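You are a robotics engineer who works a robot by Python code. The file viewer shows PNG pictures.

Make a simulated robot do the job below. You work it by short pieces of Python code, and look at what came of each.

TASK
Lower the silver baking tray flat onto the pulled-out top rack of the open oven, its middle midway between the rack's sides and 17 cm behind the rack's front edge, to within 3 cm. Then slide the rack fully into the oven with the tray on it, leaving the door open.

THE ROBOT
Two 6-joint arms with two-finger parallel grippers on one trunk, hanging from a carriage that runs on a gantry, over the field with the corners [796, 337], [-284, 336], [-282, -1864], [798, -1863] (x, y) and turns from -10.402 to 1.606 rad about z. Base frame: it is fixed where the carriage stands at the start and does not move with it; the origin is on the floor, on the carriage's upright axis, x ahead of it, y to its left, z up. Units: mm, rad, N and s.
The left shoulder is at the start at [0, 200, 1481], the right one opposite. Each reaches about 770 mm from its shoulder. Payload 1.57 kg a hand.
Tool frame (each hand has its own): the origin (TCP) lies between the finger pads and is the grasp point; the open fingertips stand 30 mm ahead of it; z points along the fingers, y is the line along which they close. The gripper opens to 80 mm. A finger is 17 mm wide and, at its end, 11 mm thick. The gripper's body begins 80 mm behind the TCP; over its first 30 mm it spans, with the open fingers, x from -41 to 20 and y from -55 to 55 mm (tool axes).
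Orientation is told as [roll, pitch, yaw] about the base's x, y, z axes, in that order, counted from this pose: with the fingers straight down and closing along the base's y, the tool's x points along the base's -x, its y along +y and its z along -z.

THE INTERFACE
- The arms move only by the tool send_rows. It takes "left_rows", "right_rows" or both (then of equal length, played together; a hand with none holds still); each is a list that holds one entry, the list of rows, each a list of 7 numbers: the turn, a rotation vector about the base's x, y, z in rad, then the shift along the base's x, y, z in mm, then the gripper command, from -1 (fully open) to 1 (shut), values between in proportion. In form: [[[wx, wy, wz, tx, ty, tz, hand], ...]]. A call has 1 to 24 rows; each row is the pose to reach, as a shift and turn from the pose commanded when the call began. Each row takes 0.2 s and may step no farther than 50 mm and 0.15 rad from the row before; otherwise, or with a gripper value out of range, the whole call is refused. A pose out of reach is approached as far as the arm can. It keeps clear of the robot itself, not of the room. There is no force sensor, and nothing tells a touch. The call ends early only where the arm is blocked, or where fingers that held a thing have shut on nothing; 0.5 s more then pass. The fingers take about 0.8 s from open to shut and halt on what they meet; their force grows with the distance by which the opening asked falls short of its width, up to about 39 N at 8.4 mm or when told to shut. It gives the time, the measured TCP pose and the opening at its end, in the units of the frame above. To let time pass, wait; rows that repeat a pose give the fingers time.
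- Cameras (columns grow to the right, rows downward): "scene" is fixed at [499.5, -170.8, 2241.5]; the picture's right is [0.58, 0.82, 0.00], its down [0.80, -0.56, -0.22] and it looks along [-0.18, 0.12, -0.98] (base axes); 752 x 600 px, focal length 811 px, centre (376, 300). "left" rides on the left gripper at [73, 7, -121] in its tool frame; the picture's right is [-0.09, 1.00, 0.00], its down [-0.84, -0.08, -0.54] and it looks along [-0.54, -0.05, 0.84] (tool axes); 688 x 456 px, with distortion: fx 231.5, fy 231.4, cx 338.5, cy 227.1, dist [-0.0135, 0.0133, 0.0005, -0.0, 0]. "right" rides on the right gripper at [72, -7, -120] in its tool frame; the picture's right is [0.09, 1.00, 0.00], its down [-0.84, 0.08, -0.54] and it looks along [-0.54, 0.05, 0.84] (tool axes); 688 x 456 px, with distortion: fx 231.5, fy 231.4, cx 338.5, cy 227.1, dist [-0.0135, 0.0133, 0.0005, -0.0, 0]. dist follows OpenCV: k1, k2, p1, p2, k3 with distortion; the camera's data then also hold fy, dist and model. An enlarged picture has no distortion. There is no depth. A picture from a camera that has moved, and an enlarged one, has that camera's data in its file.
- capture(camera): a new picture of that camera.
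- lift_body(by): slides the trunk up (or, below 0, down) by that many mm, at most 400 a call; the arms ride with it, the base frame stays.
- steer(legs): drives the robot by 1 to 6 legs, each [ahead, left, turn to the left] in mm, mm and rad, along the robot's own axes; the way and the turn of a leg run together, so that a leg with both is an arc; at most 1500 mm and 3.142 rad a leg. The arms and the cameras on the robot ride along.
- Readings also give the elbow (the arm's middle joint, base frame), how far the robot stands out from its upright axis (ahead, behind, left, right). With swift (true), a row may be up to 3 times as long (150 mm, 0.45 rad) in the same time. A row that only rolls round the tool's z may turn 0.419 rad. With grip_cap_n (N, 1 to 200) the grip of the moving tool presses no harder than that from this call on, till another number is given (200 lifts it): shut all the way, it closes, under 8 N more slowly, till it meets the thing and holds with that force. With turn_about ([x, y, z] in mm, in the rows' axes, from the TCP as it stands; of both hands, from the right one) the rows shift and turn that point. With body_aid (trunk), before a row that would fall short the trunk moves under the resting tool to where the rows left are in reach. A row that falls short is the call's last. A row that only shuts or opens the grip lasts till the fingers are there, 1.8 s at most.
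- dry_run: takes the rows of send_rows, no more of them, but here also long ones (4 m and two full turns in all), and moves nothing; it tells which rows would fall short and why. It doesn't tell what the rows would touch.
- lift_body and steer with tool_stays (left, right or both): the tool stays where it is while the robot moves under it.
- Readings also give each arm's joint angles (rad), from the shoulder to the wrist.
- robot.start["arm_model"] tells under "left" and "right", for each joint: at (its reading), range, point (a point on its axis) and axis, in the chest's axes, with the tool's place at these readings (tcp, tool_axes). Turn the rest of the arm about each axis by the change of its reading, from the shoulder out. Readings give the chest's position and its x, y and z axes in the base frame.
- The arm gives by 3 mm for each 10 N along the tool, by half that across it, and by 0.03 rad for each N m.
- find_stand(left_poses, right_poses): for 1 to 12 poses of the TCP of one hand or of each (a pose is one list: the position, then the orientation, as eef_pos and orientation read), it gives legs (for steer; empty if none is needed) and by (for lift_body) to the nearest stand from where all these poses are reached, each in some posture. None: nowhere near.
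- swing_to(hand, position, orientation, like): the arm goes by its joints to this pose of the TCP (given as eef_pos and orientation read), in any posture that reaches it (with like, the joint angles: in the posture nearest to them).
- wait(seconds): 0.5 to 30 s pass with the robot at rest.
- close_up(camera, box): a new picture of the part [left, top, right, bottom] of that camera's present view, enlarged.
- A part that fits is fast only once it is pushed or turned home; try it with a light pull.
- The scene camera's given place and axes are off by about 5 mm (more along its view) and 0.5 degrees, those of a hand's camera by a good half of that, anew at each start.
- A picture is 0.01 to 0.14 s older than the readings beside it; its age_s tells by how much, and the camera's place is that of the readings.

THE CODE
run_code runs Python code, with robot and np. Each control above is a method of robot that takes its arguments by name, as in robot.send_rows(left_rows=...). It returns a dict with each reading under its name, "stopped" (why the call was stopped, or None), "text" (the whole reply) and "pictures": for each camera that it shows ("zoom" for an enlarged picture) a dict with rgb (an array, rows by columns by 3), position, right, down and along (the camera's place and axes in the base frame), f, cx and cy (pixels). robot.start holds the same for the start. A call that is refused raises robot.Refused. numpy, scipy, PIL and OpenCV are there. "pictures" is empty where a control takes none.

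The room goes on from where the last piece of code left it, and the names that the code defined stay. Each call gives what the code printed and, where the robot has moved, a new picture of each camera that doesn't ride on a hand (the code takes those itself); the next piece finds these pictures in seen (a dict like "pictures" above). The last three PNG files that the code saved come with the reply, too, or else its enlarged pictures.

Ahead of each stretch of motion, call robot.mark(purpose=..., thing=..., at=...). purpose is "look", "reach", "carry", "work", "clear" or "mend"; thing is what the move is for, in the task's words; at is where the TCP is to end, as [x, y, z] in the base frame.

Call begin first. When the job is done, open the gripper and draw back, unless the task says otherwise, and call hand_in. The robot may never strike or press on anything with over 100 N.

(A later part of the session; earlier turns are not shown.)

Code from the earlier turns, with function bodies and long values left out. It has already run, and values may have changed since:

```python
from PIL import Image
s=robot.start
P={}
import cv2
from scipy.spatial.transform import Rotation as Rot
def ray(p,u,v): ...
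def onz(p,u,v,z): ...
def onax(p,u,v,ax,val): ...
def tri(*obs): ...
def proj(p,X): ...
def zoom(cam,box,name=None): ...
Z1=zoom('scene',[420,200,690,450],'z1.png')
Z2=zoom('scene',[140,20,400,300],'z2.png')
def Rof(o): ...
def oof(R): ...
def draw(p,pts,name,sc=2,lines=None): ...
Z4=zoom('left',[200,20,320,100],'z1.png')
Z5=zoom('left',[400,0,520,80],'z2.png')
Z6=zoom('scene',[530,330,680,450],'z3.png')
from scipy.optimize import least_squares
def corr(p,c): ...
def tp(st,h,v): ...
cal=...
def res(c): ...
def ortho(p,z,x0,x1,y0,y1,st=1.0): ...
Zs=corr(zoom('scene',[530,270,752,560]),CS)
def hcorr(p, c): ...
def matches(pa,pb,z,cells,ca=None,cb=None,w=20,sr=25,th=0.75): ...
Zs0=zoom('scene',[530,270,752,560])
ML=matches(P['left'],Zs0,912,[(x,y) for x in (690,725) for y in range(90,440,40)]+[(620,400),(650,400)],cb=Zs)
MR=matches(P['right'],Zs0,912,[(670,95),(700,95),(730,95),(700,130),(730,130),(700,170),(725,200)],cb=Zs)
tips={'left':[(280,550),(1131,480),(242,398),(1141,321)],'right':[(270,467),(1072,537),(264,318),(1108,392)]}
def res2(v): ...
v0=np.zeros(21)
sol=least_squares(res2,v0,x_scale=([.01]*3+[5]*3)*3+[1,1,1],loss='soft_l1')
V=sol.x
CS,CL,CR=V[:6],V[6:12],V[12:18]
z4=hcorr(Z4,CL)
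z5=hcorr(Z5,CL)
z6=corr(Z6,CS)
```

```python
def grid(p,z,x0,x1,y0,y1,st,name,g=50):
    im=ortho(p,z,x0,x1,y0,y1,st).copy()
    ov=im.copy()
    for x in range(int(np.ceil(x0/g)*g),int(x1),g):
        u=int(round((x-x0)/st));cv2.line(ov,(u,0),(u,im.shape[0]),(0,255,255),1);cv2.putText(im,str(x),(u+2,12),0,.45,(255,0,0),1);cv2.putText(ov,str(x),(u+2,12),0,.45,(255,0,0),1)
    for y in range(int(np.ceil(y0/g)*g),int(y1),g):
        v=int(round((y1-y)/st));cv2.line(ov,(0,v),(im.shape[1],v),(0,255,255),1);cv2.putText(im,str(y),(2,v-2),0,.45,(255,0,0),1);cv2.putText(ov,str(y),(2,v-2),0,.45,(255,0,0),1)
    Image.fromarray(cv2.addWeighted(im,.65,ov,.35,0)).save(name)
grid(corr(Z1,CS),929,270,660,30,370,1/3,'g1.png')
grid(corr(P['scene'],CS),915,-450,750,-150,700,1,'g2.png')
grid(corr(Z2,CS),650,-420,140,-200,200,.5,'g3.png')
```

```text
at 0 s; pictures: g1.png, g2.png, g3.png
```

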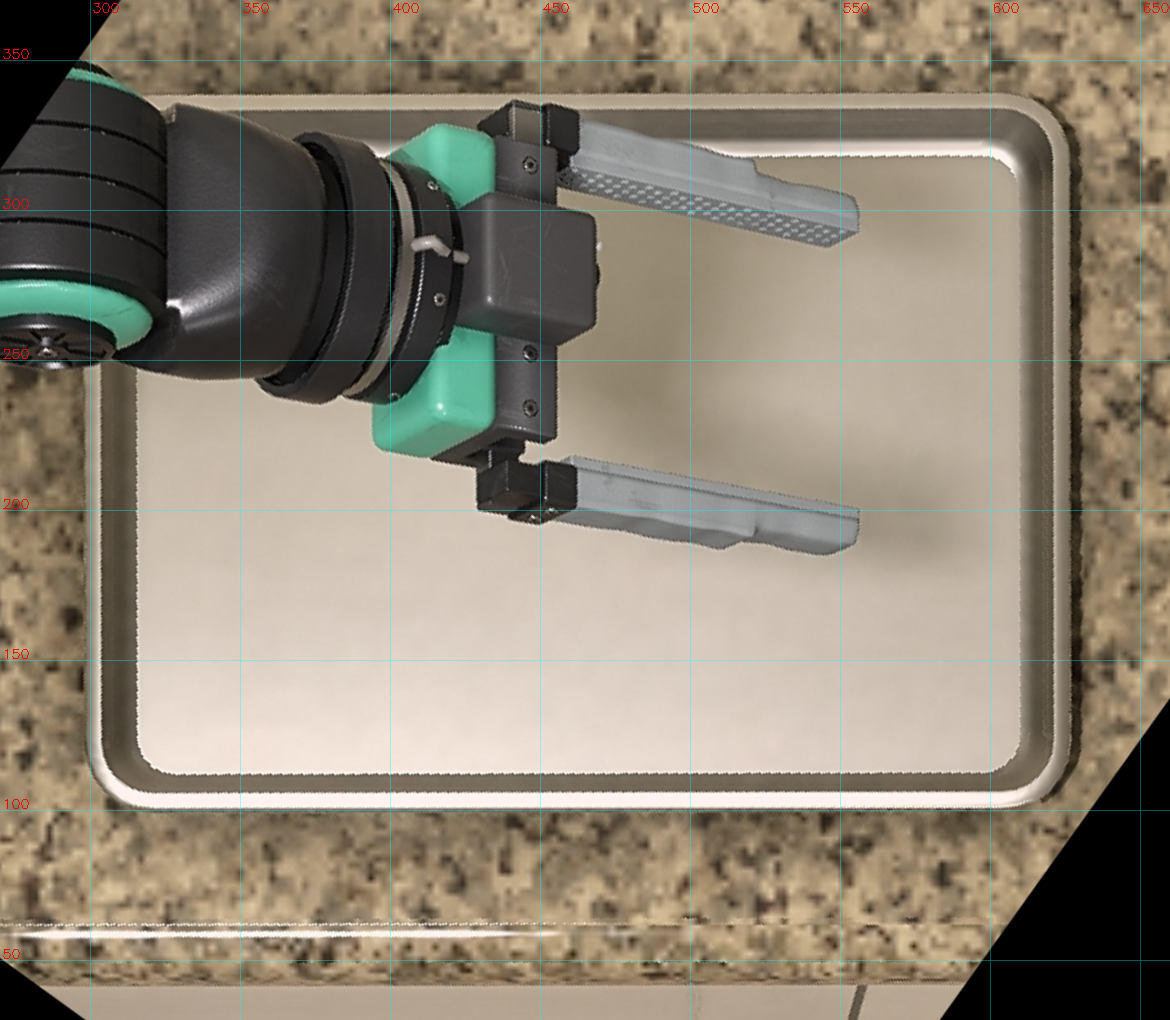

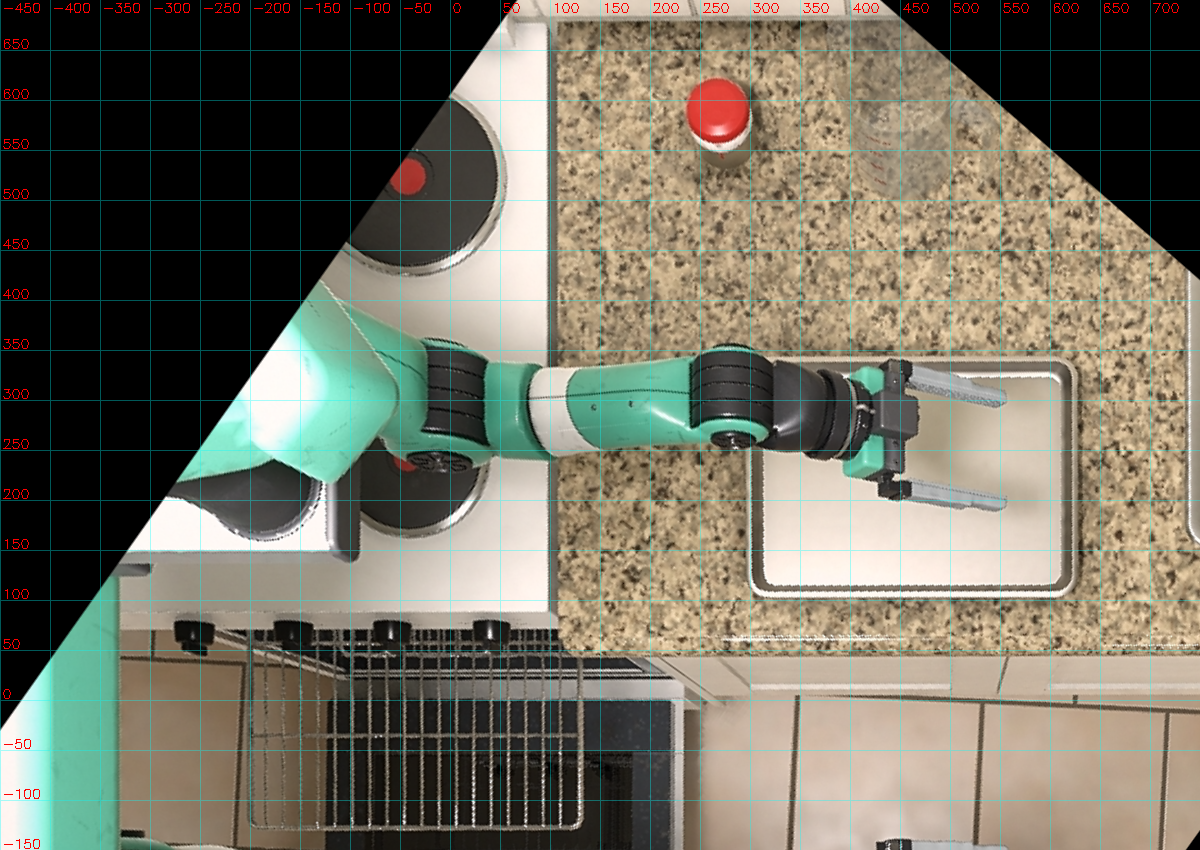

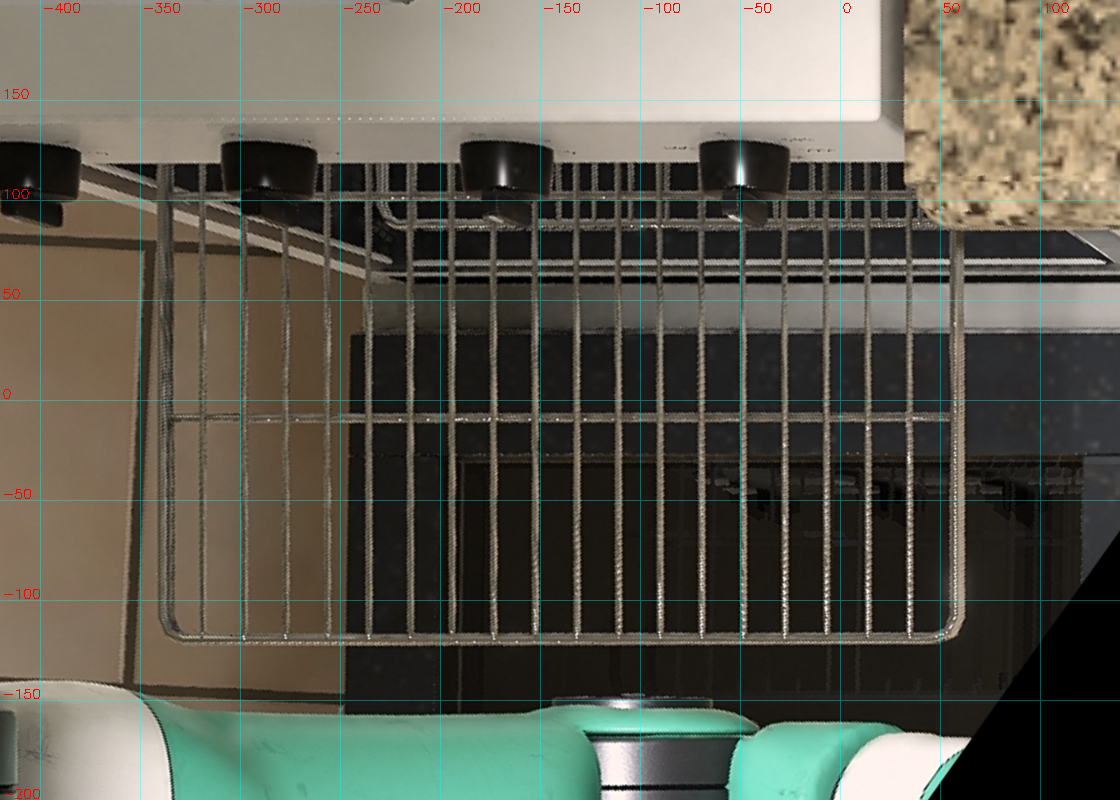

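```python
AM=s['arm_model']
def fk(h,q):
    m=AM[h];R=np.eye(3);t=np.zeros(3);pts=[]
    for i in range(7):
        a=np.array(m['axis'][i],float);p=np.array(m['point'][i],float);pts.append(R@p+t)
        if np.linalg.norm(a)<.5: continue
        Ri=Rot.from_rotvec(a/np.linalg.norm(a)*(q[i]-m['at'][i])).as_matrix()
        t=t+R@(p-Ri@p);R=R@Ri
    return R@np.array(m['tcp'])+t,R@np.array(m['tool_axes']).T,pts
def ik(h,pos,R,chest,head,q0=None):
    C=Rot.from_euler('z',head).as_matrix();p=C.T@(np.array(pos)-chest);Rr=C.T@R
    idx=[0,1,3,4,5,6];rg=np.array(AM[h]['range'])[idx]
    def f(x):
        q=np.zeros(7);q[idx]=x;a,b,_=fk(h,q)
        return np.concatenate([a-p,300*Rot.from_matrix(b@Rr.T).as_rotvec()])
    r=least_squares(f,np.array(q0 if q0 is not None else AM[h]['at'])[idx],bounds=(rg[:,0],rg[:,1]))
    return r.x.round(2),round(float(np.linalg.norm(r.fun)),1)
def Rg(h,pitch=35,tilt=15):
    sg=1 if h=='right' else -1
    return Rot.from_euler('y',sg*tilt,degrees=True).as_matrix()@Rof([0,-np.radians(pitch),np.pi/2])
print(Rg('left'),Rg('right'))
for name,c,ch in [('pre',[463,175,1000],[463,-290,1481]),('grasp',[463,207,947],[463,-290,1481]),('lift',[463,110,990],[463,-290,1481]),('lift2',[463,70,990],[463,-290,1481]),
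                  ('front',[-140,-110,720],[-140,-470,1211]),('place',[-140,36,688],[-140,-470,1211])]:
    for h,sg in(('left',-1),('right',1)):
        print(name,h,ik(h,np.array(c)+[sg*166,0,0],Rg(h),np.array(ch),np.pi/2))
th=np.pi/2-0.004
Vm=np.array([[np.sin(th),-(1-np.cos(th))],[1-np.cos(th),np.sin(th)]])/th
print(np.linalg.solve(Vm,[463,-290]))
print(robot.find_stand(left_poses=[[297,207,947,*oof(Rg('left'))]],right_poses=[[629,207,947,*oof(Rg('right'))]])['text'])
```

```text
[[ 0.148 -0.966  0.212]
 [-0.819  0.     0.574]
 [-0.554 -0.259 -0.791]] [[-0.148 -0.966 -0.212]
 [-0.819  0.     0.574]
 [-0.554  0.259 -0.791]]
pre left (array([ 0.03,  0.22,  1.38,  0.28, -0.96, -0.03]), 13.9)
pre right (array([ 0.03,  0.22,  1.38,  0.28, -0.96, -0.03]), 13.9)
grasp left (array([ 0.04,  0.4 ,  0.93,  0.36, -0.74, -0.15]), 0.0)
grasp right (array([ 0.04,  0.4 ,  0.93,  0.36, -0.74, -0.15]), 0.0)
lift left (array([ 0.04, -0.02,  1.62,  0.28, -0.96, -0.03]), 16.7)
lift right (array([ 0.04, -0.02,  1.62,  0.28, -0.96, -0.03]), 16.7)
lift2 left (array([ 0.04, -0.15,  1.76,  0.28, -0.96, -0.03]), 17.5)
lift2 right (array([ 0.04, -0.15,  1.76,  0.28, -0.96, -0.03]), 17.6)
front left (array([ 0.04, -0.15,  1.76,  0.28, -0.96, -0.03]), 17.5)
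front right (array([ 0.04, -0.15,  1.76,  0.28, -0.96, -0.03]), 17.6)
place left (array([ 0.04,  0.42,  0.94,  0.34, -0.77, -0.13]), 0.0)
place right (array([ 0.04,  0.42,  0.94,  0.34, -0.77, -0.13]), 0.0)
[ 136.982 -590.809]
legs: [[150.0, 150.0, 0.0], [0.0, 0.0, 1.047]]
by: -100.0
at 0 s; pictures: scene
```

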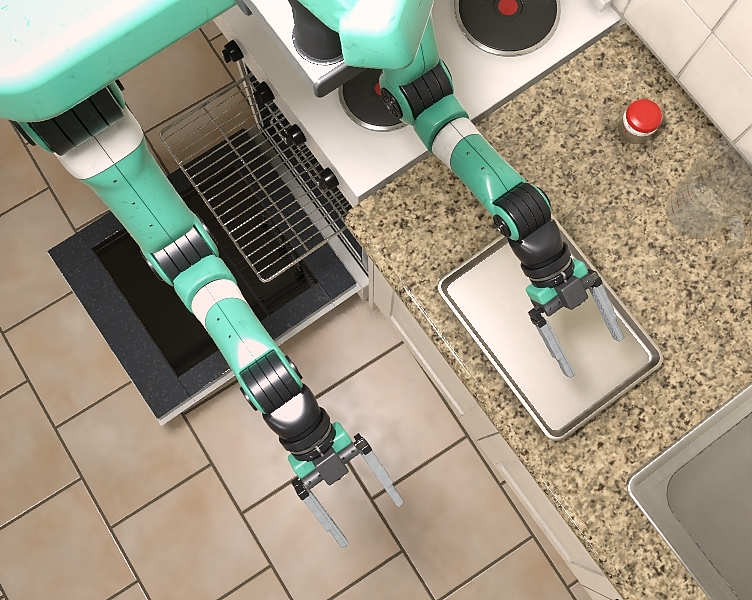

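```python
for pitch in (35,40,45):
    print('pitch',pitch,'   fwd:',list(range(300,620,40)))
    for dz in range(-440,-660,-20):
        row=[]
        for f in range(300,620,40):
            q,e=ik('left',[-166,f,dz],Rg('left',pitch),np.zeros(3),np.pi/2)
            row.append(f'{q[2]:.1f}/{q[4]:.2f}' if e<.5 else '    -    ')
        print(dz,' '.join(row))
```

```text
pitch 35    fwd: [300, 340, 380, 420, 460, 500, 540, 580]
-440     -         -         -         -         -         -         -     0.8/-0.90
-460     -         -         -         -         -         -         -     0.6/-0.78
-480     -         -         -         -         -         -     0.9/-0.87     -    
-500     -         -         -         -         -     1.1/-0.90 0.8/-0.77     -    
-520 1.8/-0.94 1.7/-0.96 1.6/-0.96 1.4/-0.93 1.3/-0.89 1.0/-0.80 0.6/-0.62     -    
-540 1.7/-0.86 1.6/-0.88 1.5/-0.87 1.3/-0.85 1.1/-0.79 0.8/-0.69     -         -    
-560 1.6/-0.79 1.5/-0.80 1.4/-0.79 1.2/-0.76 1.0/-0.69 0.6/-0.55     -         -    
-580 1.5/-0.71 1.4/-0.71 1.3/-0.70 1.1/-0.66 0.8/-0.58     -         -         -    
-600 1.4/-0.63 1.3/-0.63 1.1/-0.61 0.9/-0.55 0.5/-0.42     -         -         -    
-620 1.3/-0.54 1.1/-0.54 1.0/-0.50 0.7/-0.43     -         -         -         -    
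-640 1.1/-0.45 1.0/-0.44 0.8/-0.39     -         -         -         -         -    
pitch 40    fwd: [300, 340, 380, 420, 460, 500, 540, 580]
-440     -         -         -         -         -         -     1.2/-0.96 0.9/-0.83
-460     -         -         -         -         -         -     1.1/-0.88 0.8/-0.72
-480 2.0/-0.95     -         -         -     1.5/-0.94 1.3/-0.88 1.0/-0.78 0.5/-0.58
-500 1.9/-0.87 1.8/-0.90 1.7/-0.90 1.6/-0.89 1.4/-0.86 1.2/-0.79 0.9/-0.68     -    
-520 1.8/-0.79 1.7/-0.82 1.6/-0.82 1.5/-0.81 1.3/-0.77 1.0/-0.69 0.7/-0.55     -    
-540 1.7/-0.72 1.6/-0.74 1.5/-0.74 1.4/-0.72 1.1/-0.68 0.9/-0.59     -         -    
-560 1.6/-0.64 1.5/-0.66 1.4/-0.66 1.2/-0.63 1.0/-0.58 0.7/-0.46     -         -    
-580 1.5/-0.56 1.4/-0.57 1.3/-0.57 1.1/-0.54 0.8/-0.46     -         -         -    
-600 1.4/-0.48 1.3/-0.49 1.1/-0.47 0.9/-0.43 0.6/-0.32     -         -         -    
-620 1.2/-0.40 1.1/-0.40 0.9/-0.38 0.7/-0.31     -         -         -         -    
-640 1.1/-0.33 0.9/-0.31 0.7/-0.27     -         -         -         -         -    
pitch 45    fwd: [300, 340, 380, 420, 460, 500, 540, 580]
-440 2.1/-0.95     -         -         -         -     1.5/-0.93 1.2/-0.85 1.0/-0.74
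-460 2.1/-0.87 2.0/-0.90 1.9/-0.92 1.7/-0.92 1.6/-0.89 1.4/-0.85 1.1/-0.77 0.8/-0.63
-480 2.0/-0.79 1.9/-0.82 1.8/-0.84 1.6/-0.84 1.5/-0.81 1.3/-0.76 1.0/-0.67 0.6/-0.50
-500 1.9/-0.71 1.8/-0.75 1.7/-0.76 1.6/-0.75 1.4/-0.73 1.2/-0.67 0.9/-0.57     -    
-520 1.8/-0.64 1.7/-0.67 1.6/-0.68 1.4/-0.67 1.3/-0.64 1.1/-0.57 0.7/-0.45     -    
-540 1.7/-0.56 1.6/-0.59 1.5/-0.60 1.3/-0.58 1.1/-0.55 0.9/-0.47 0.2/-0.23     -    
-560 1.6/-0.49 1.5/-0.51 1.4/-0.51 1.2/-0.49 1.0/-0.45 0.7/-0.34     -         -    
-580 1.4/-0.41 1.4/-0.43 1.2/-0.43 1.1/-0.40 0.8/-0.33     -         -         -    
-600 1.3/-0.34 1.2/-0.35 1.1/-0.34 0.9/-0.30 0.5/-0.21     -         -         -    
-620 1.2/-0.27 1.1/-0.27 0.9/-0.25 0.6/-0.21     -         -         -         -    
-640 1.0/-0.23 0.8/-0.22 0.6/-0.21     -         -         -         -         -
at 0 s; pictures: none, as the robot has not moved
```

```python
robot.mark(purpose='reach',thing='silver baking tray',at=[297,205,946])
r=robot.steer(legs=[[137,-591,1.567]]);print(r['text']);st=r
def snap(tag,flip=True):
    o={}
    for c in('left','right'):
        p=robot.capture(camera=c)['pictures'][c];o[c]=p
        im=Image.fromarray(p['rgb']);im=im.resize((im.width*2,im.height*2),Image.LANCZOS)
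        (im.rotate(180) if flip else im).save(f'{c}_{tag}.png')
    return o
def uf(u,v): return ((1375-u+.5)/2-.5,(911-v+.5)/2-.5)  # from the doubled, upright picture
A=snap('a')
```

```text
clock: 4.1
left_eef_pos: [269.1, 229.4, 1090.2]
left_orientation: [-0.003, -1.0, 1.557]
left_opening: 79.9
left_joint angles: [0.0, 0.202, 0.0, 1.599, 0.0, -0.799, 0.0]
left_elbow: [263.1, -195.7, 1187.9]
right_eef_pos: [668.4, 224.0, 1120.6]
right_orientation: [-0.002, -1.0, 1.561]
right_opening: 80.0
right_joint angles: [0.0, 0.218, 0.0, 1.71, 0.0, -0.929, 0.0]
right_elbow: [661.7, -197.8, 1192.1]
trunk travel left (down, up): [-560.0, 76.0]
robot x, y, heading: [464.1, -293.8, 1.562]
stands out: [549.0, 94.0, 263.0, 263.0]
chest position: [461.6, -292.5, 1479.6]
chest axes: [[0.0121, 0.9999, -0.0002], [-0.9999, 0.0121, -0.0002], [-0.0002, 0.0002, 1.0]]
cut short: leg 1
at 4 s; pictures: scene, left_a.png, right_a.png
```

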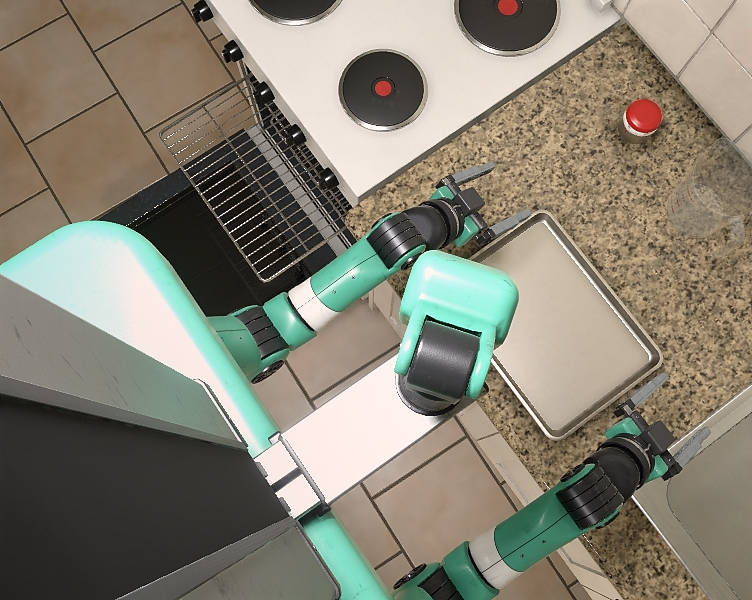

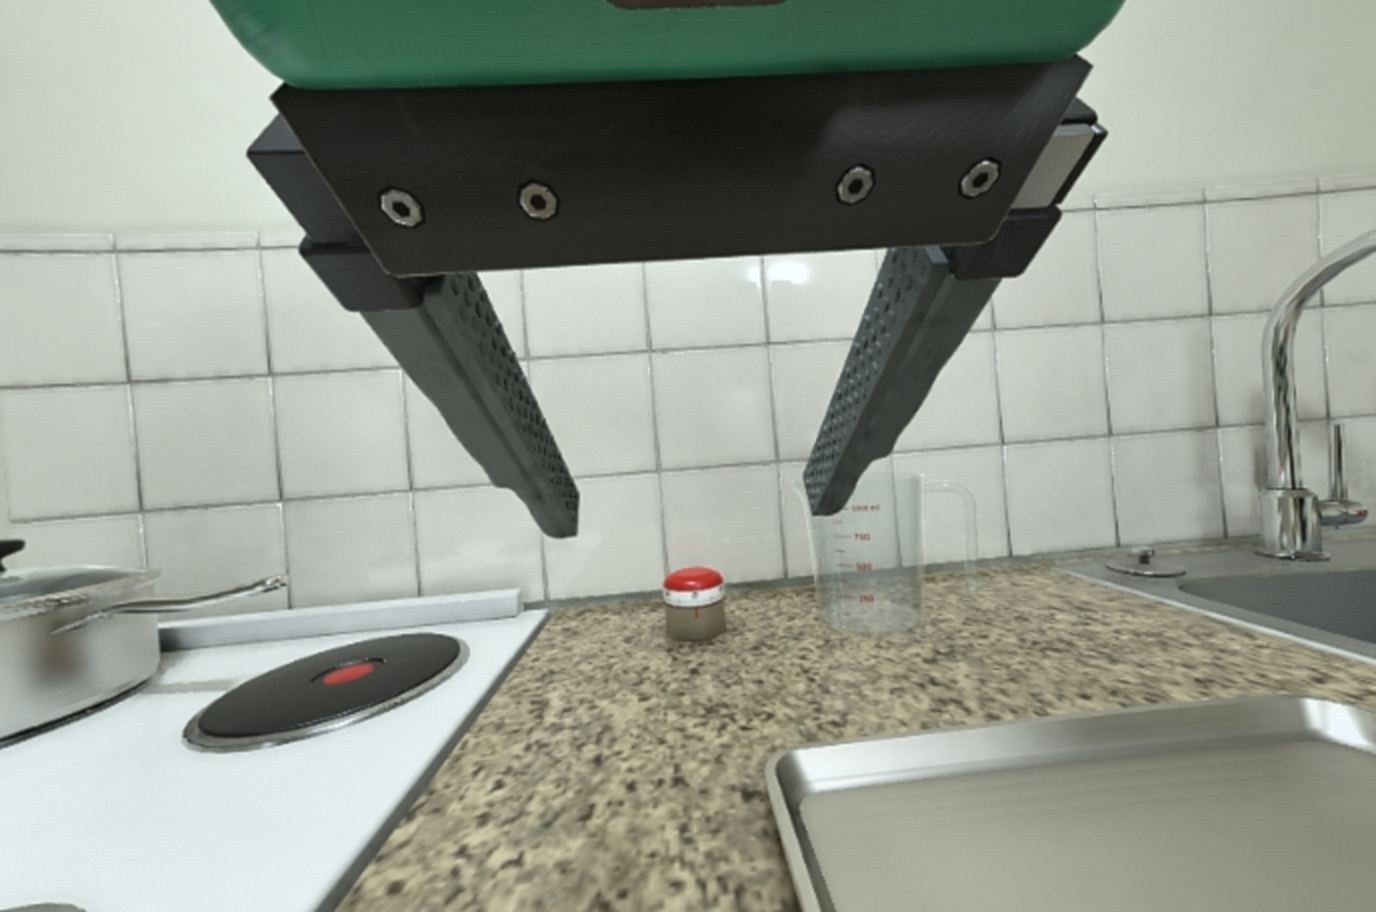

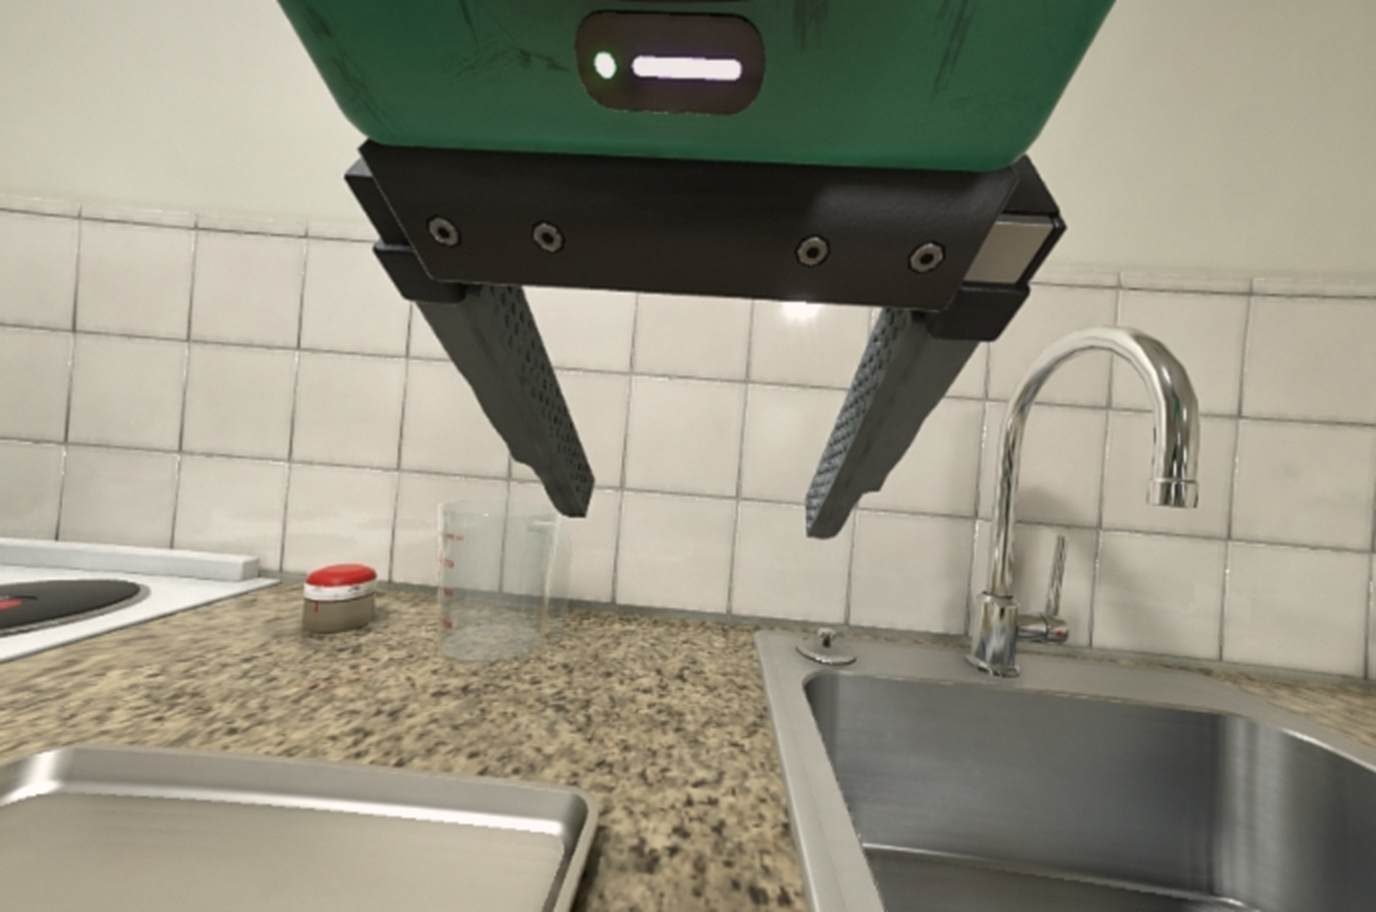

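```python
Za=zoom('scene',[400,60,752,340]);Zb=zoom('scene',[140,0,400,290])
ML2=matches(A['left'],Za,911,[(x,y) for x in (150,200,250,330,400,470,540) for y in (375,420)]+[(200,330),(250,330)],ca=hcorr(A['left'],CL),cb=corr(Za,CS),sr=15)
MR2=matches(A['right'],Za,911,[(x,y) for x in (400,470,540,600,660,710) for y in (375,420)]+[(670,335),(710,335)],ca=hcorr(A['right'],CR),cb=corr(Za,CS),sr=15)
for m in ML2+MR2: print(m[4],m[5],round(m[6],2),end=';')
def res3(v):
    r=list(res2(v));cs=v[:6];h=v[19]
    for M,c,e in((ML2,v[6:12],v[21:27]),(MR2,v[12:18],v[27:33])):
        for pa,ua,pb,ub,*_ in M: r+=list((onz(corr(hcorr(pa,c),e),*ua,h)-onz(corr(pb,cs),*ub,h))[:2]/1.5)
        r+=list(e[:3]/.002)+list(e[3:]/1.)
    return np.array(r)
sol=least_squares(res3,np.r_[V,np.zeros(12)],x_scale=([.01]*3+[5]*3)*3+[1,1,1]+([.01]*3+[5]*3)*2,loss='soft_l1');V2=sol.x
print();print(V2[:6],V2[6:12],V2[12:18],V2[18:21],V2[21:],np.abs(sol.fun).max(),sol.fun.std())
print(np.sqrt(np.diag(np.linalg.inv(sol.jac.T@sol.jac)))[:21])
CS,CL,CR=V2[:6],V2[6:12],V2[12:18]
grid(hcorr(A['left'],CL),929,270,660,230,370,1/3,'g1.png')
grid(hcorr(A['right'],CR),929,270,660,230,370,1/3,'g2.png')
grid(corr(seen['scene'],CS),929,270,660,230,370,1/3,'g3.png')
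Image.fromarray(np.vstack([np.array(Image.open(f'g{i}.png')) for i in(1,2,3)])).save('gg.png')
import os
for i in (1,2,3): os.remove(f'g{i}.png')
grid(corr(Zb,CS),650,-600,200,-200,200,.6,'g4.png')
Image.fromarray(Zb['rgb']).resize((1504,1200),Image.LANCZOS).save('z2.png')
```

```text
(150, 375) [-1.5 -3.5] 0.97;(150, 420) [-1.5 -3.5] 0.93;(200, 375) [-1.5 -3.5] 0.96;(200, 420) [-1.5 -3.5] 0.95;(250, 375) [-1.5 -3.5] 0.96;(250, 420) [-1.5 -3.5] 0.94;(330, 420) [-1.5 -3.5] 0.94;(400, 420) [-2. -3.] 0.93;(470, 420) [-2. -3.] 0.94;(540, 420) [-2.5 -3. ] 0.84;(200, 330) [-1. -3.] 0.77;(250, 330) [-1.5 -3.5] 0.98;(400, 420) [0.  2.5] 0.92;(470, 420) [0. 2.] 0.93;(540, 420) [0.5 2. ] 0.85;(600, 420) [1.  1.5] 0.93;
[ 0.006 -0.008 -0.009 -8.133  2.985  0.645] [ 0.004  0.001 -0.001 -2.743 -2.138  2.994] [ 0.003  0.01  -0.    -2.297 -1.211 -7.545] [ 28.038 911.058   7.955] [-0.001  0.     0.001 -0.843 -0.999 -0.558  0.001  0.    -0.001  0.469
  0.448  0.386] 2.0835193235025242 0.5336063731250207
[0.004 0.005 0.002 6.324 4.238 3.579 0.004 0.004 0.002 0.687 0.895 1.252
 0.004 0.004 0.002 0.687 0.932 1.453 1.464 1.326 0.158]
at 4 s; pictures: gg.png, g4.png, z2.png
```

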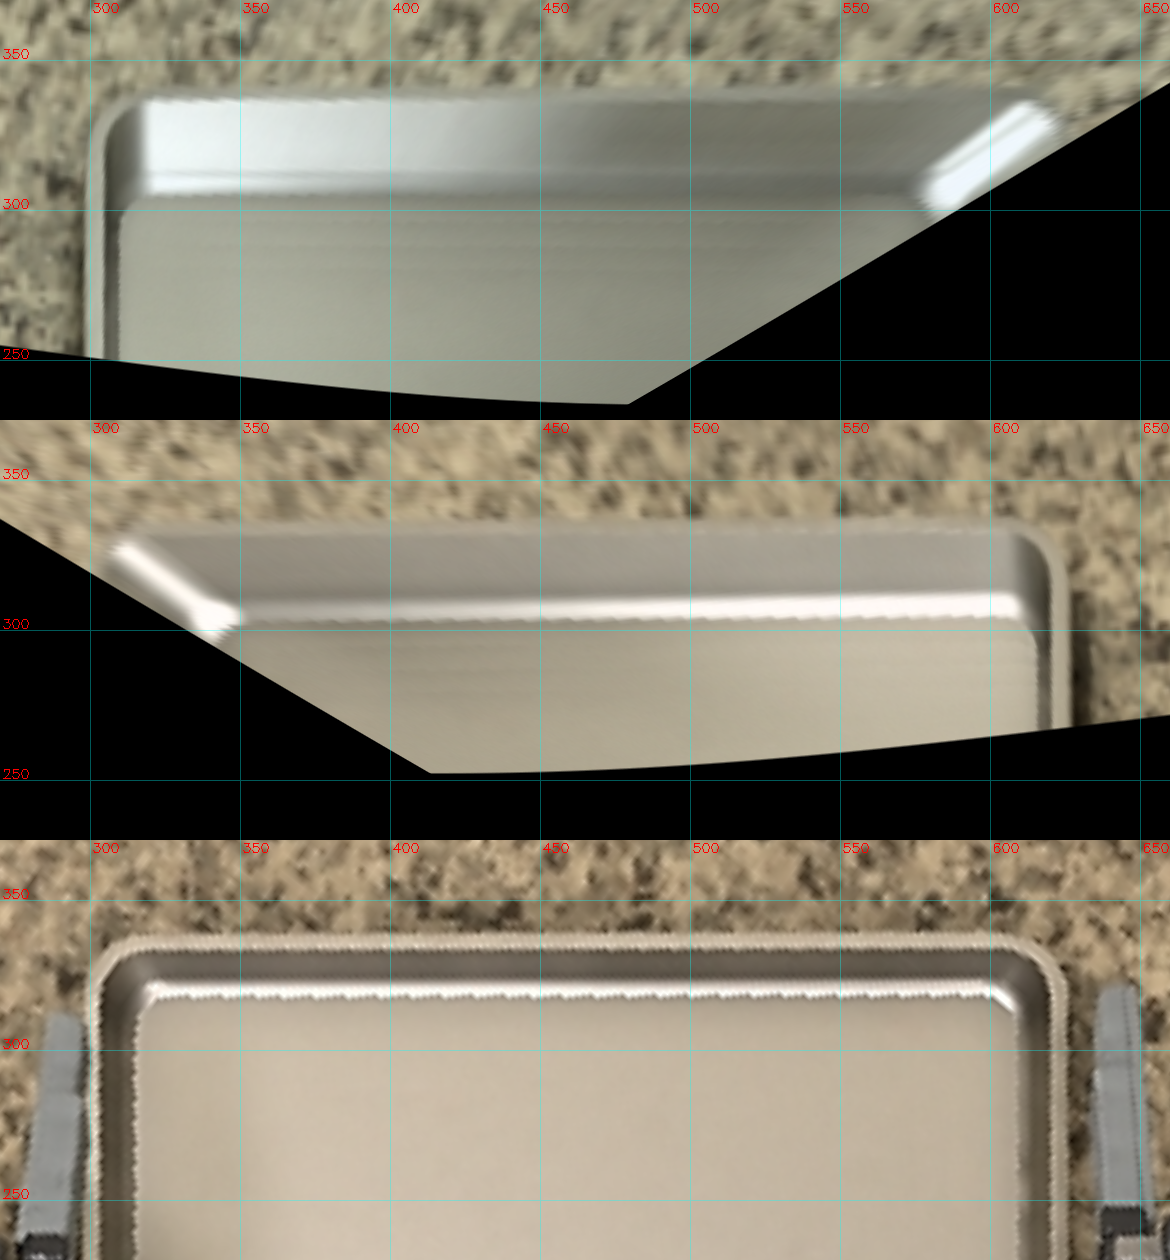

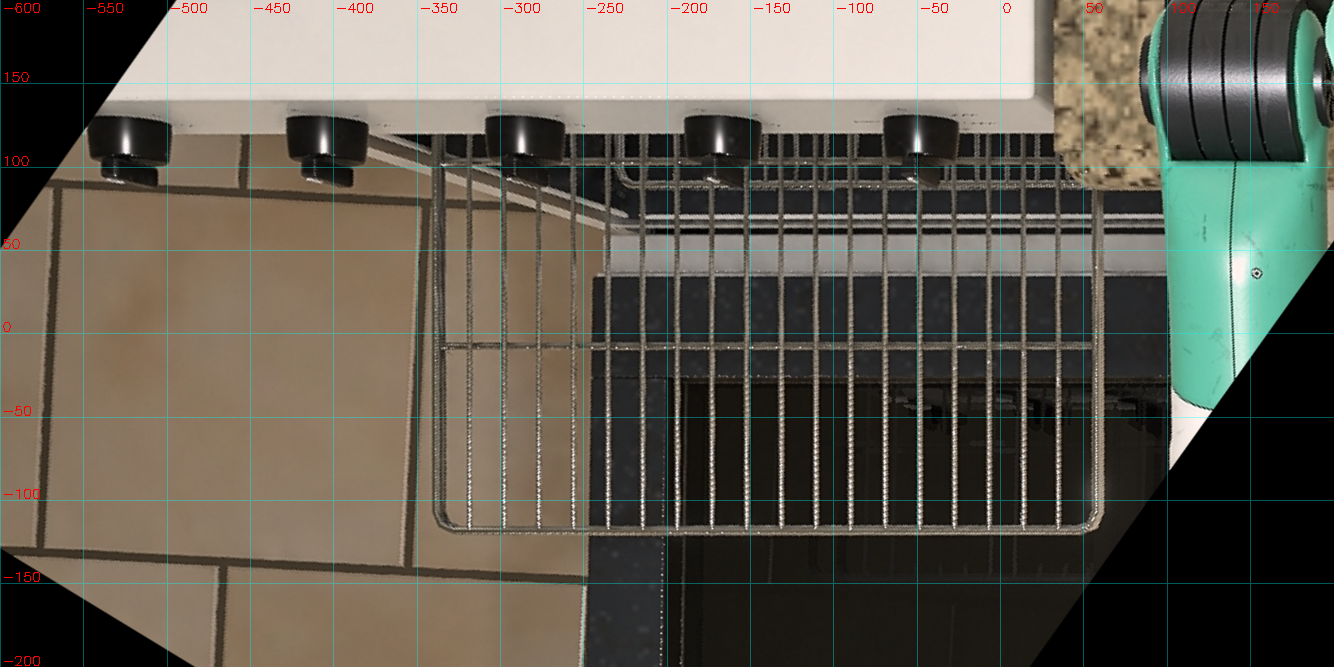

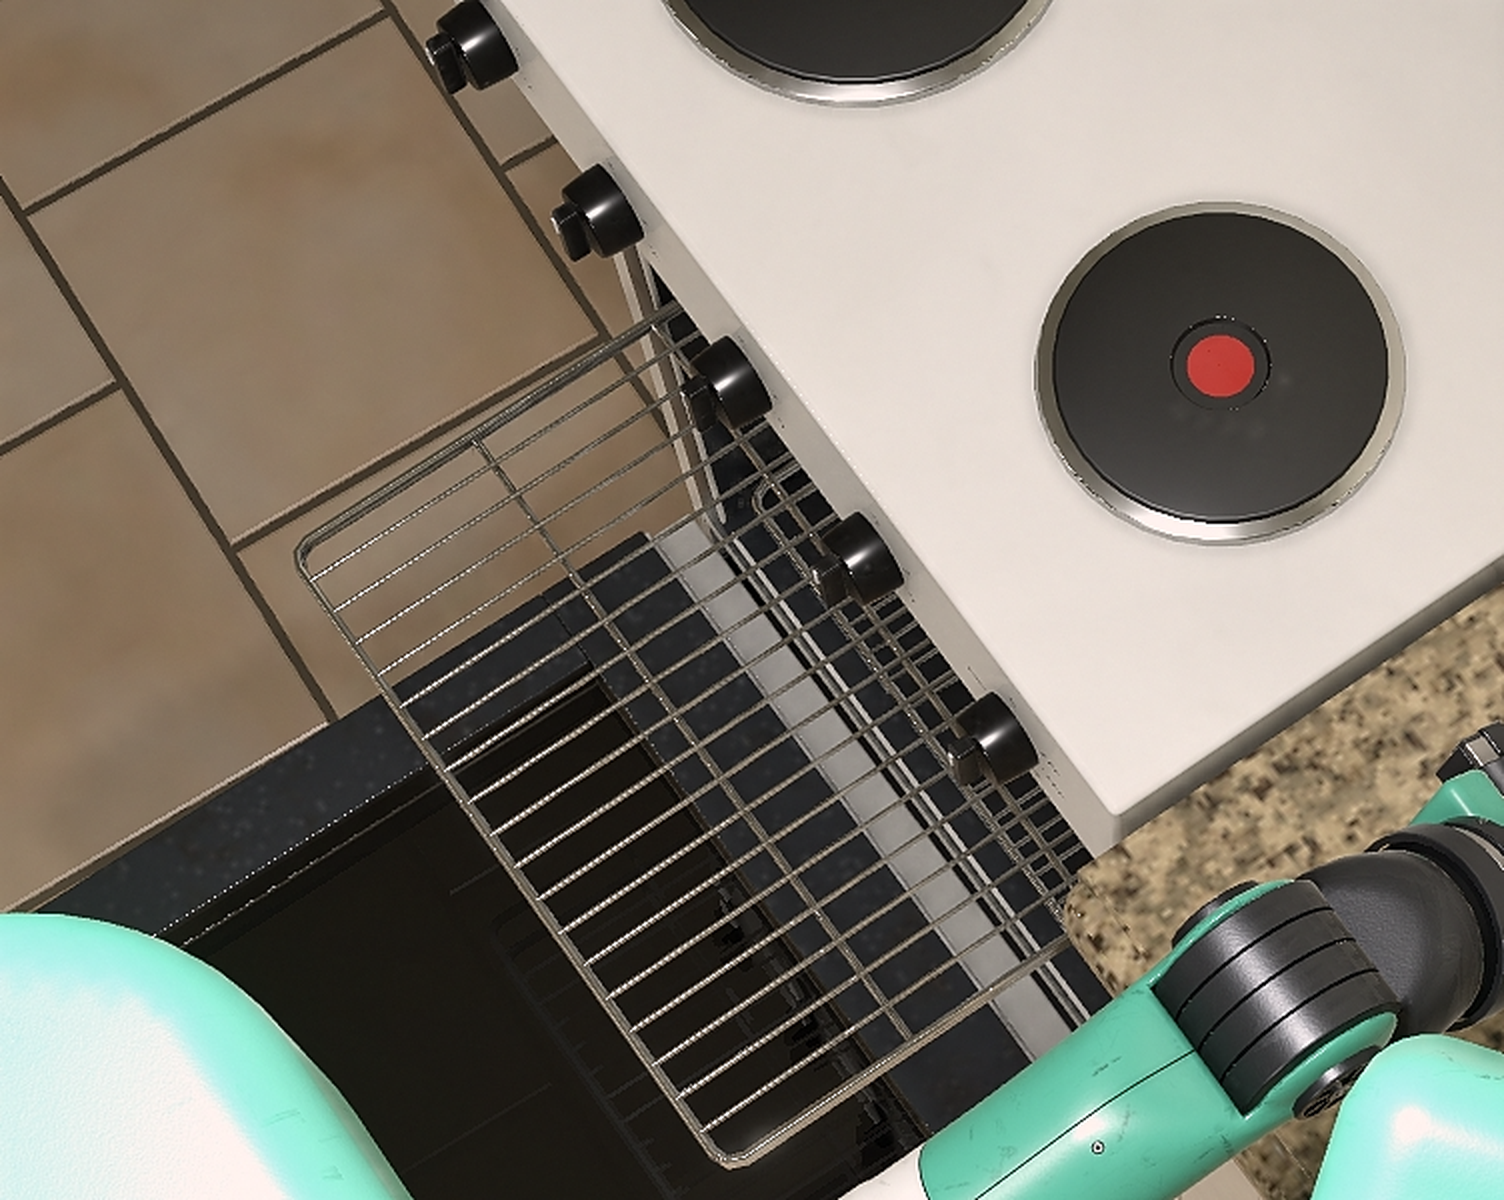

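```python
H=('left','right');SG={'left':-1,'right':1}
def g_of(o): return 1-o/40.
def pose(st,h): return np.array(st[h+'_eef_pos'],float),Rof(st[h+'_orientation'])
def ease(n): 
    t=np.arange(1,n+1)/n;return t*t*(3-2*t)
def bez(ps,t):
    ps=[np.array(p,float) for p in ps]
    while len(ps)>1: ps=[a*(1-t)+b*t for a,b in zip(ps[:-1],ps[1:])]
    return ps[0]
def path(p0,Ra,ps,Rb,g0,g1,n,rend=1.0):
    w=Rot.from_matrix(Rb@Ra.T).as_rotvec()
    return [[*map(float,w*min(1,t/rend)),*map(float,bez([p0]+list(ps),t)-p0),float(g0+(g1-g0)*t)] for t in ease(n)]
RG={h:Rg(h,40,15) for h in H}
G={'left':np.array([298.1,206.5,944.5]),'right':np.array([627.9,206.5,944.5])}
rows={}
for h in H:
    p0,Ra=pose(st,h);pre=G[h]-45*RG[h][:,2]
    rows[h]=path(p0,Ra,[pre+[SG[h]*12,-5,55],pre],RG[h],-1,g_of(36),9)
d=robot.dry_run(left_rows=[rows['left']],right_rows=[rows['right']]);print(d['text'])
```

```text
every row is in reach
at 4 s; pictures: scene
```

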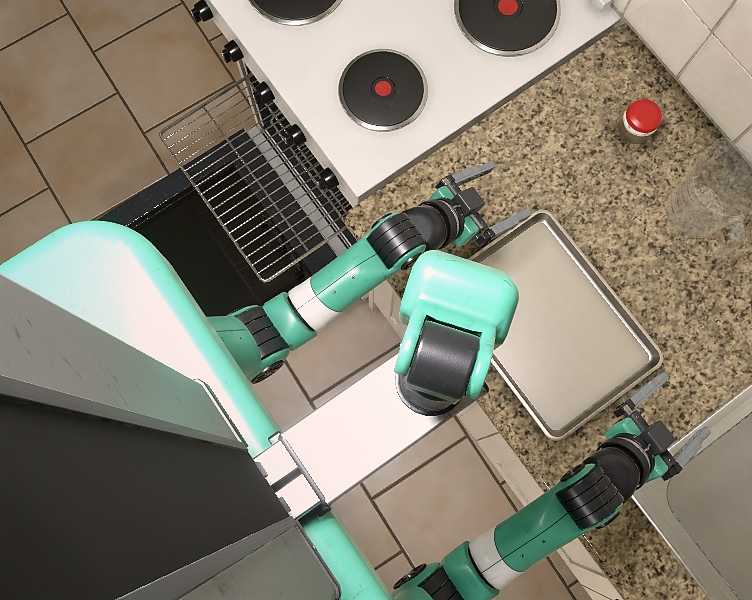

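```python
robot.mark(purpose='reach',thing='silver baking tray',at=list(map(float,G['left'])))
st=robot.send_rows(left_rows=[rows['left']],right_rows=[rows['right']]);print(st['text'])
for h in H: print(G[h]-45*RG[h][:,2],oof(RG[h]))
B=snap('b')
```

```text
clock: 6.4
left_eef_pos: [289.4, 179.2, 977.5]
left_orientation: [-0.33, -0.671, 1.783]
left_opening: 36.9
left_joint angles: [0.066, 0.192, 0.0, 1.328, 0.312, -0.838, -0.087]
left_elbow: [258.0, -201.3, 1189.9]
right_eef_pos: [635.8, 177.1, 978.3]
right_orientation: [0.339, -0.669, 1.352]
right_opening: 37.0
right_joint angles: [0.044, 0.209, 0.0, 1.306, 0.321, -0.834, -0.089]
right_elbow: [666.4, -201.0, 1191.5]
left joints allow a turn about the tool's z of: [2.793, -2.967]
right joints allow a turn about the tool's z of: [2.967, -2.793]
trunk travel left (down, up): [-560.0, 76.0]
robot x, y, heading: [463.9, -293.9, 1.562]
stands out: [498.0, 94.0, 269.0, 265.0]
chest position: [461.2, -292.4, 1479.6]
chest axes: [[0.0127, 0.9999, 0.0001], [-0.9999, 0.0127, 0.0], [0.0, -0.0001, 1.0]]
[289.178 177.575 977.797] [-0.336 -0.67   1.785]
[636.822 177.575 977.797] [ 0.336 -0.67   1.357]
at 6 s; pictures: scene, left_b.png, right_b.png
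```

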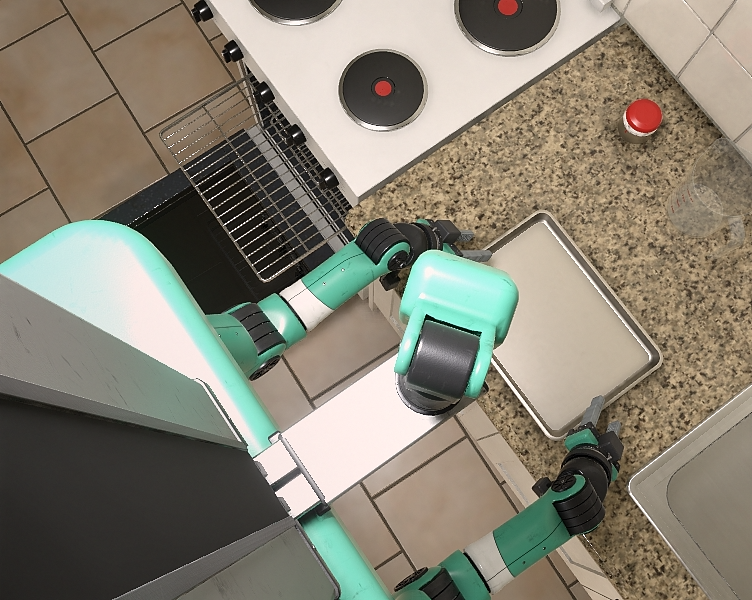

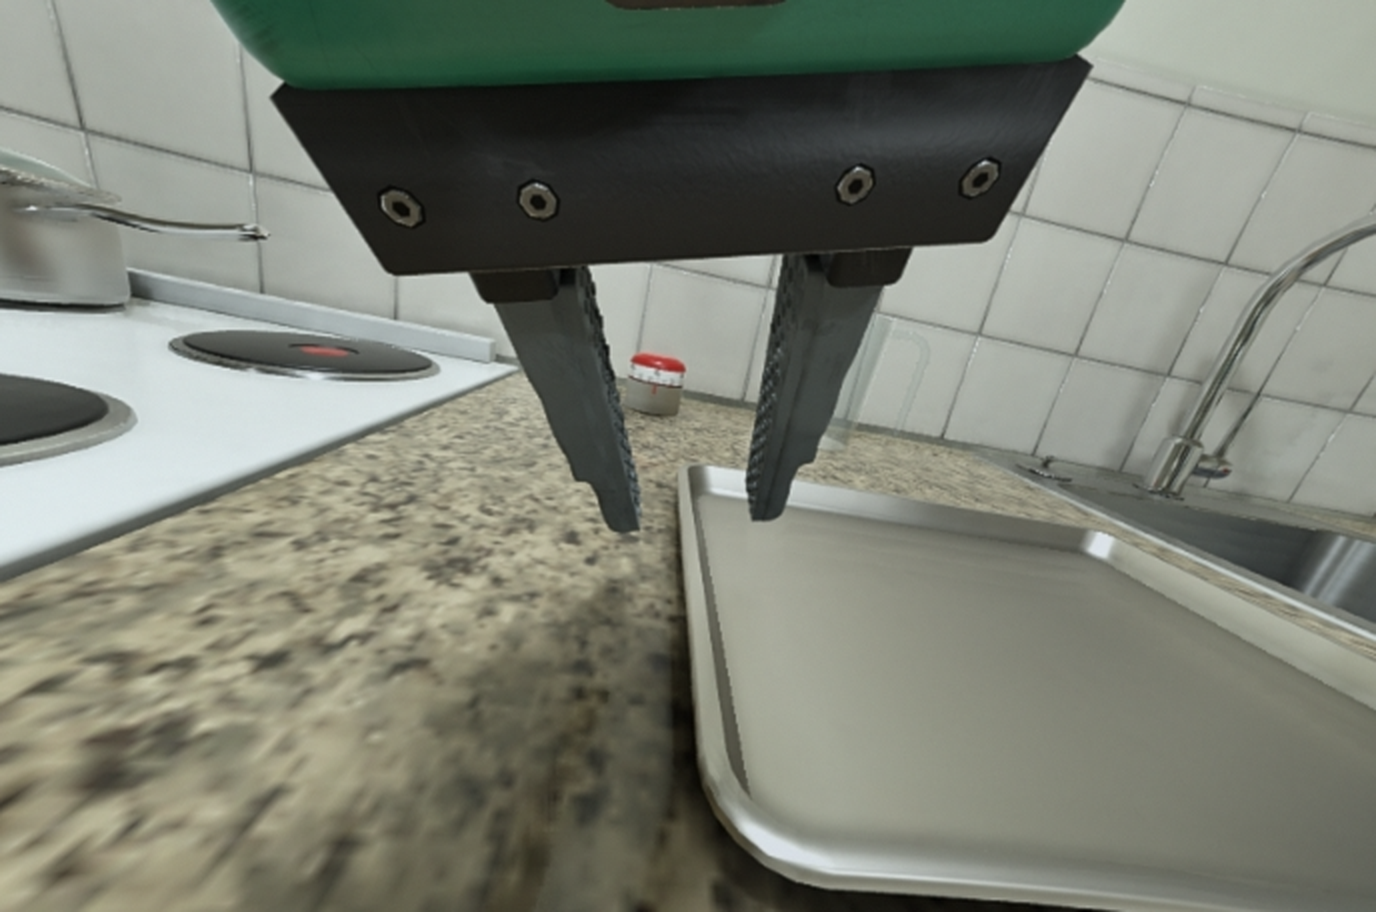

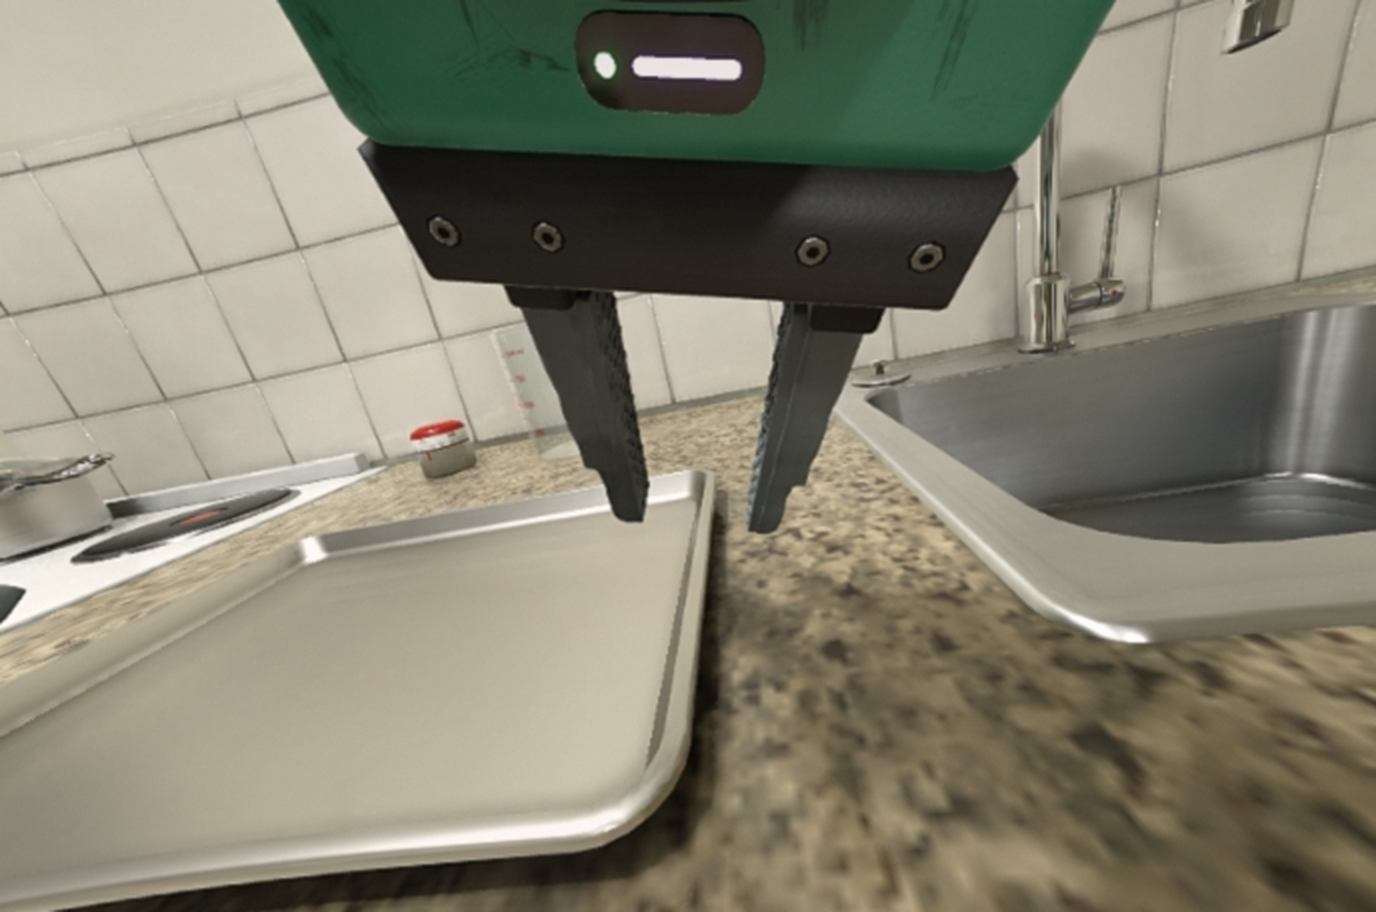

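```python
def stack(items,name):
    ims=[]
    for a in items:
        grid(*a,'tmp.png');ims.append(np.array(Image.open('tmp.png')));os.remove('tmp.png')
    Image.fromarray(np.hstack(ims)).save(name)
stack([(hcorr(B['left'],CL),929,250,400,80,360,1/3),(hcorr(B['right'],CR),929,520,670,80,360,1/3)],'gg.png')
for z in (907,909,911,913,915):
    m1=matches(B['left'],Z1,z,[(260,130),(260,170)],ca=hcorr(B['left'],CL),cb=corr(Z1,CS),sr=15,th=.5)
    m2=matches(B['right'],Zs0,z,[(670,130),(670,170),(710,150)],ca=hcorr(B['right'],CR),cb=corr(Zs0,CS),sr=15,th=.5)
    print(z,[(m[5],round(m[6],2)) for m in m1+m2])
```

```text
907 [(array([-1., -3.]), 0.72), (array([-0.5, -4.5]), 0.7), (array([-0.5, -6. ]), 0.83), (array([-1.5, -5.5]), 0.98)]
909 [(array([-1., -2.]), 0.72), (array([-0.5, -3.5]), 0.71), (array([-0.5, -4. ]), 0.83), (array([-1., -4.]), 0.99)]
911 [(array([-1., -1.]), 0.71), (array([-0.5, -2.5]), 0.73), (array([-0.5, -2. ]), 0.82), (array([ 0. , -2.5]), 0.98)]
913 [(array([-1.,  0.]), 0.68), (array([-1. , -1.5]), 0.73), (array([-0.5,  0. ]), 0.8), (array([ 0.5, -1. ]), 0.97)]
915 [(array([-1.,  1.]), 0.62), (array([-1.,  0.]), 0.7), (array([-0.5,  2. ]), 0.78), (array([1., 1.]), 0.95)]
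at 6 s; pictures: gg.png
```

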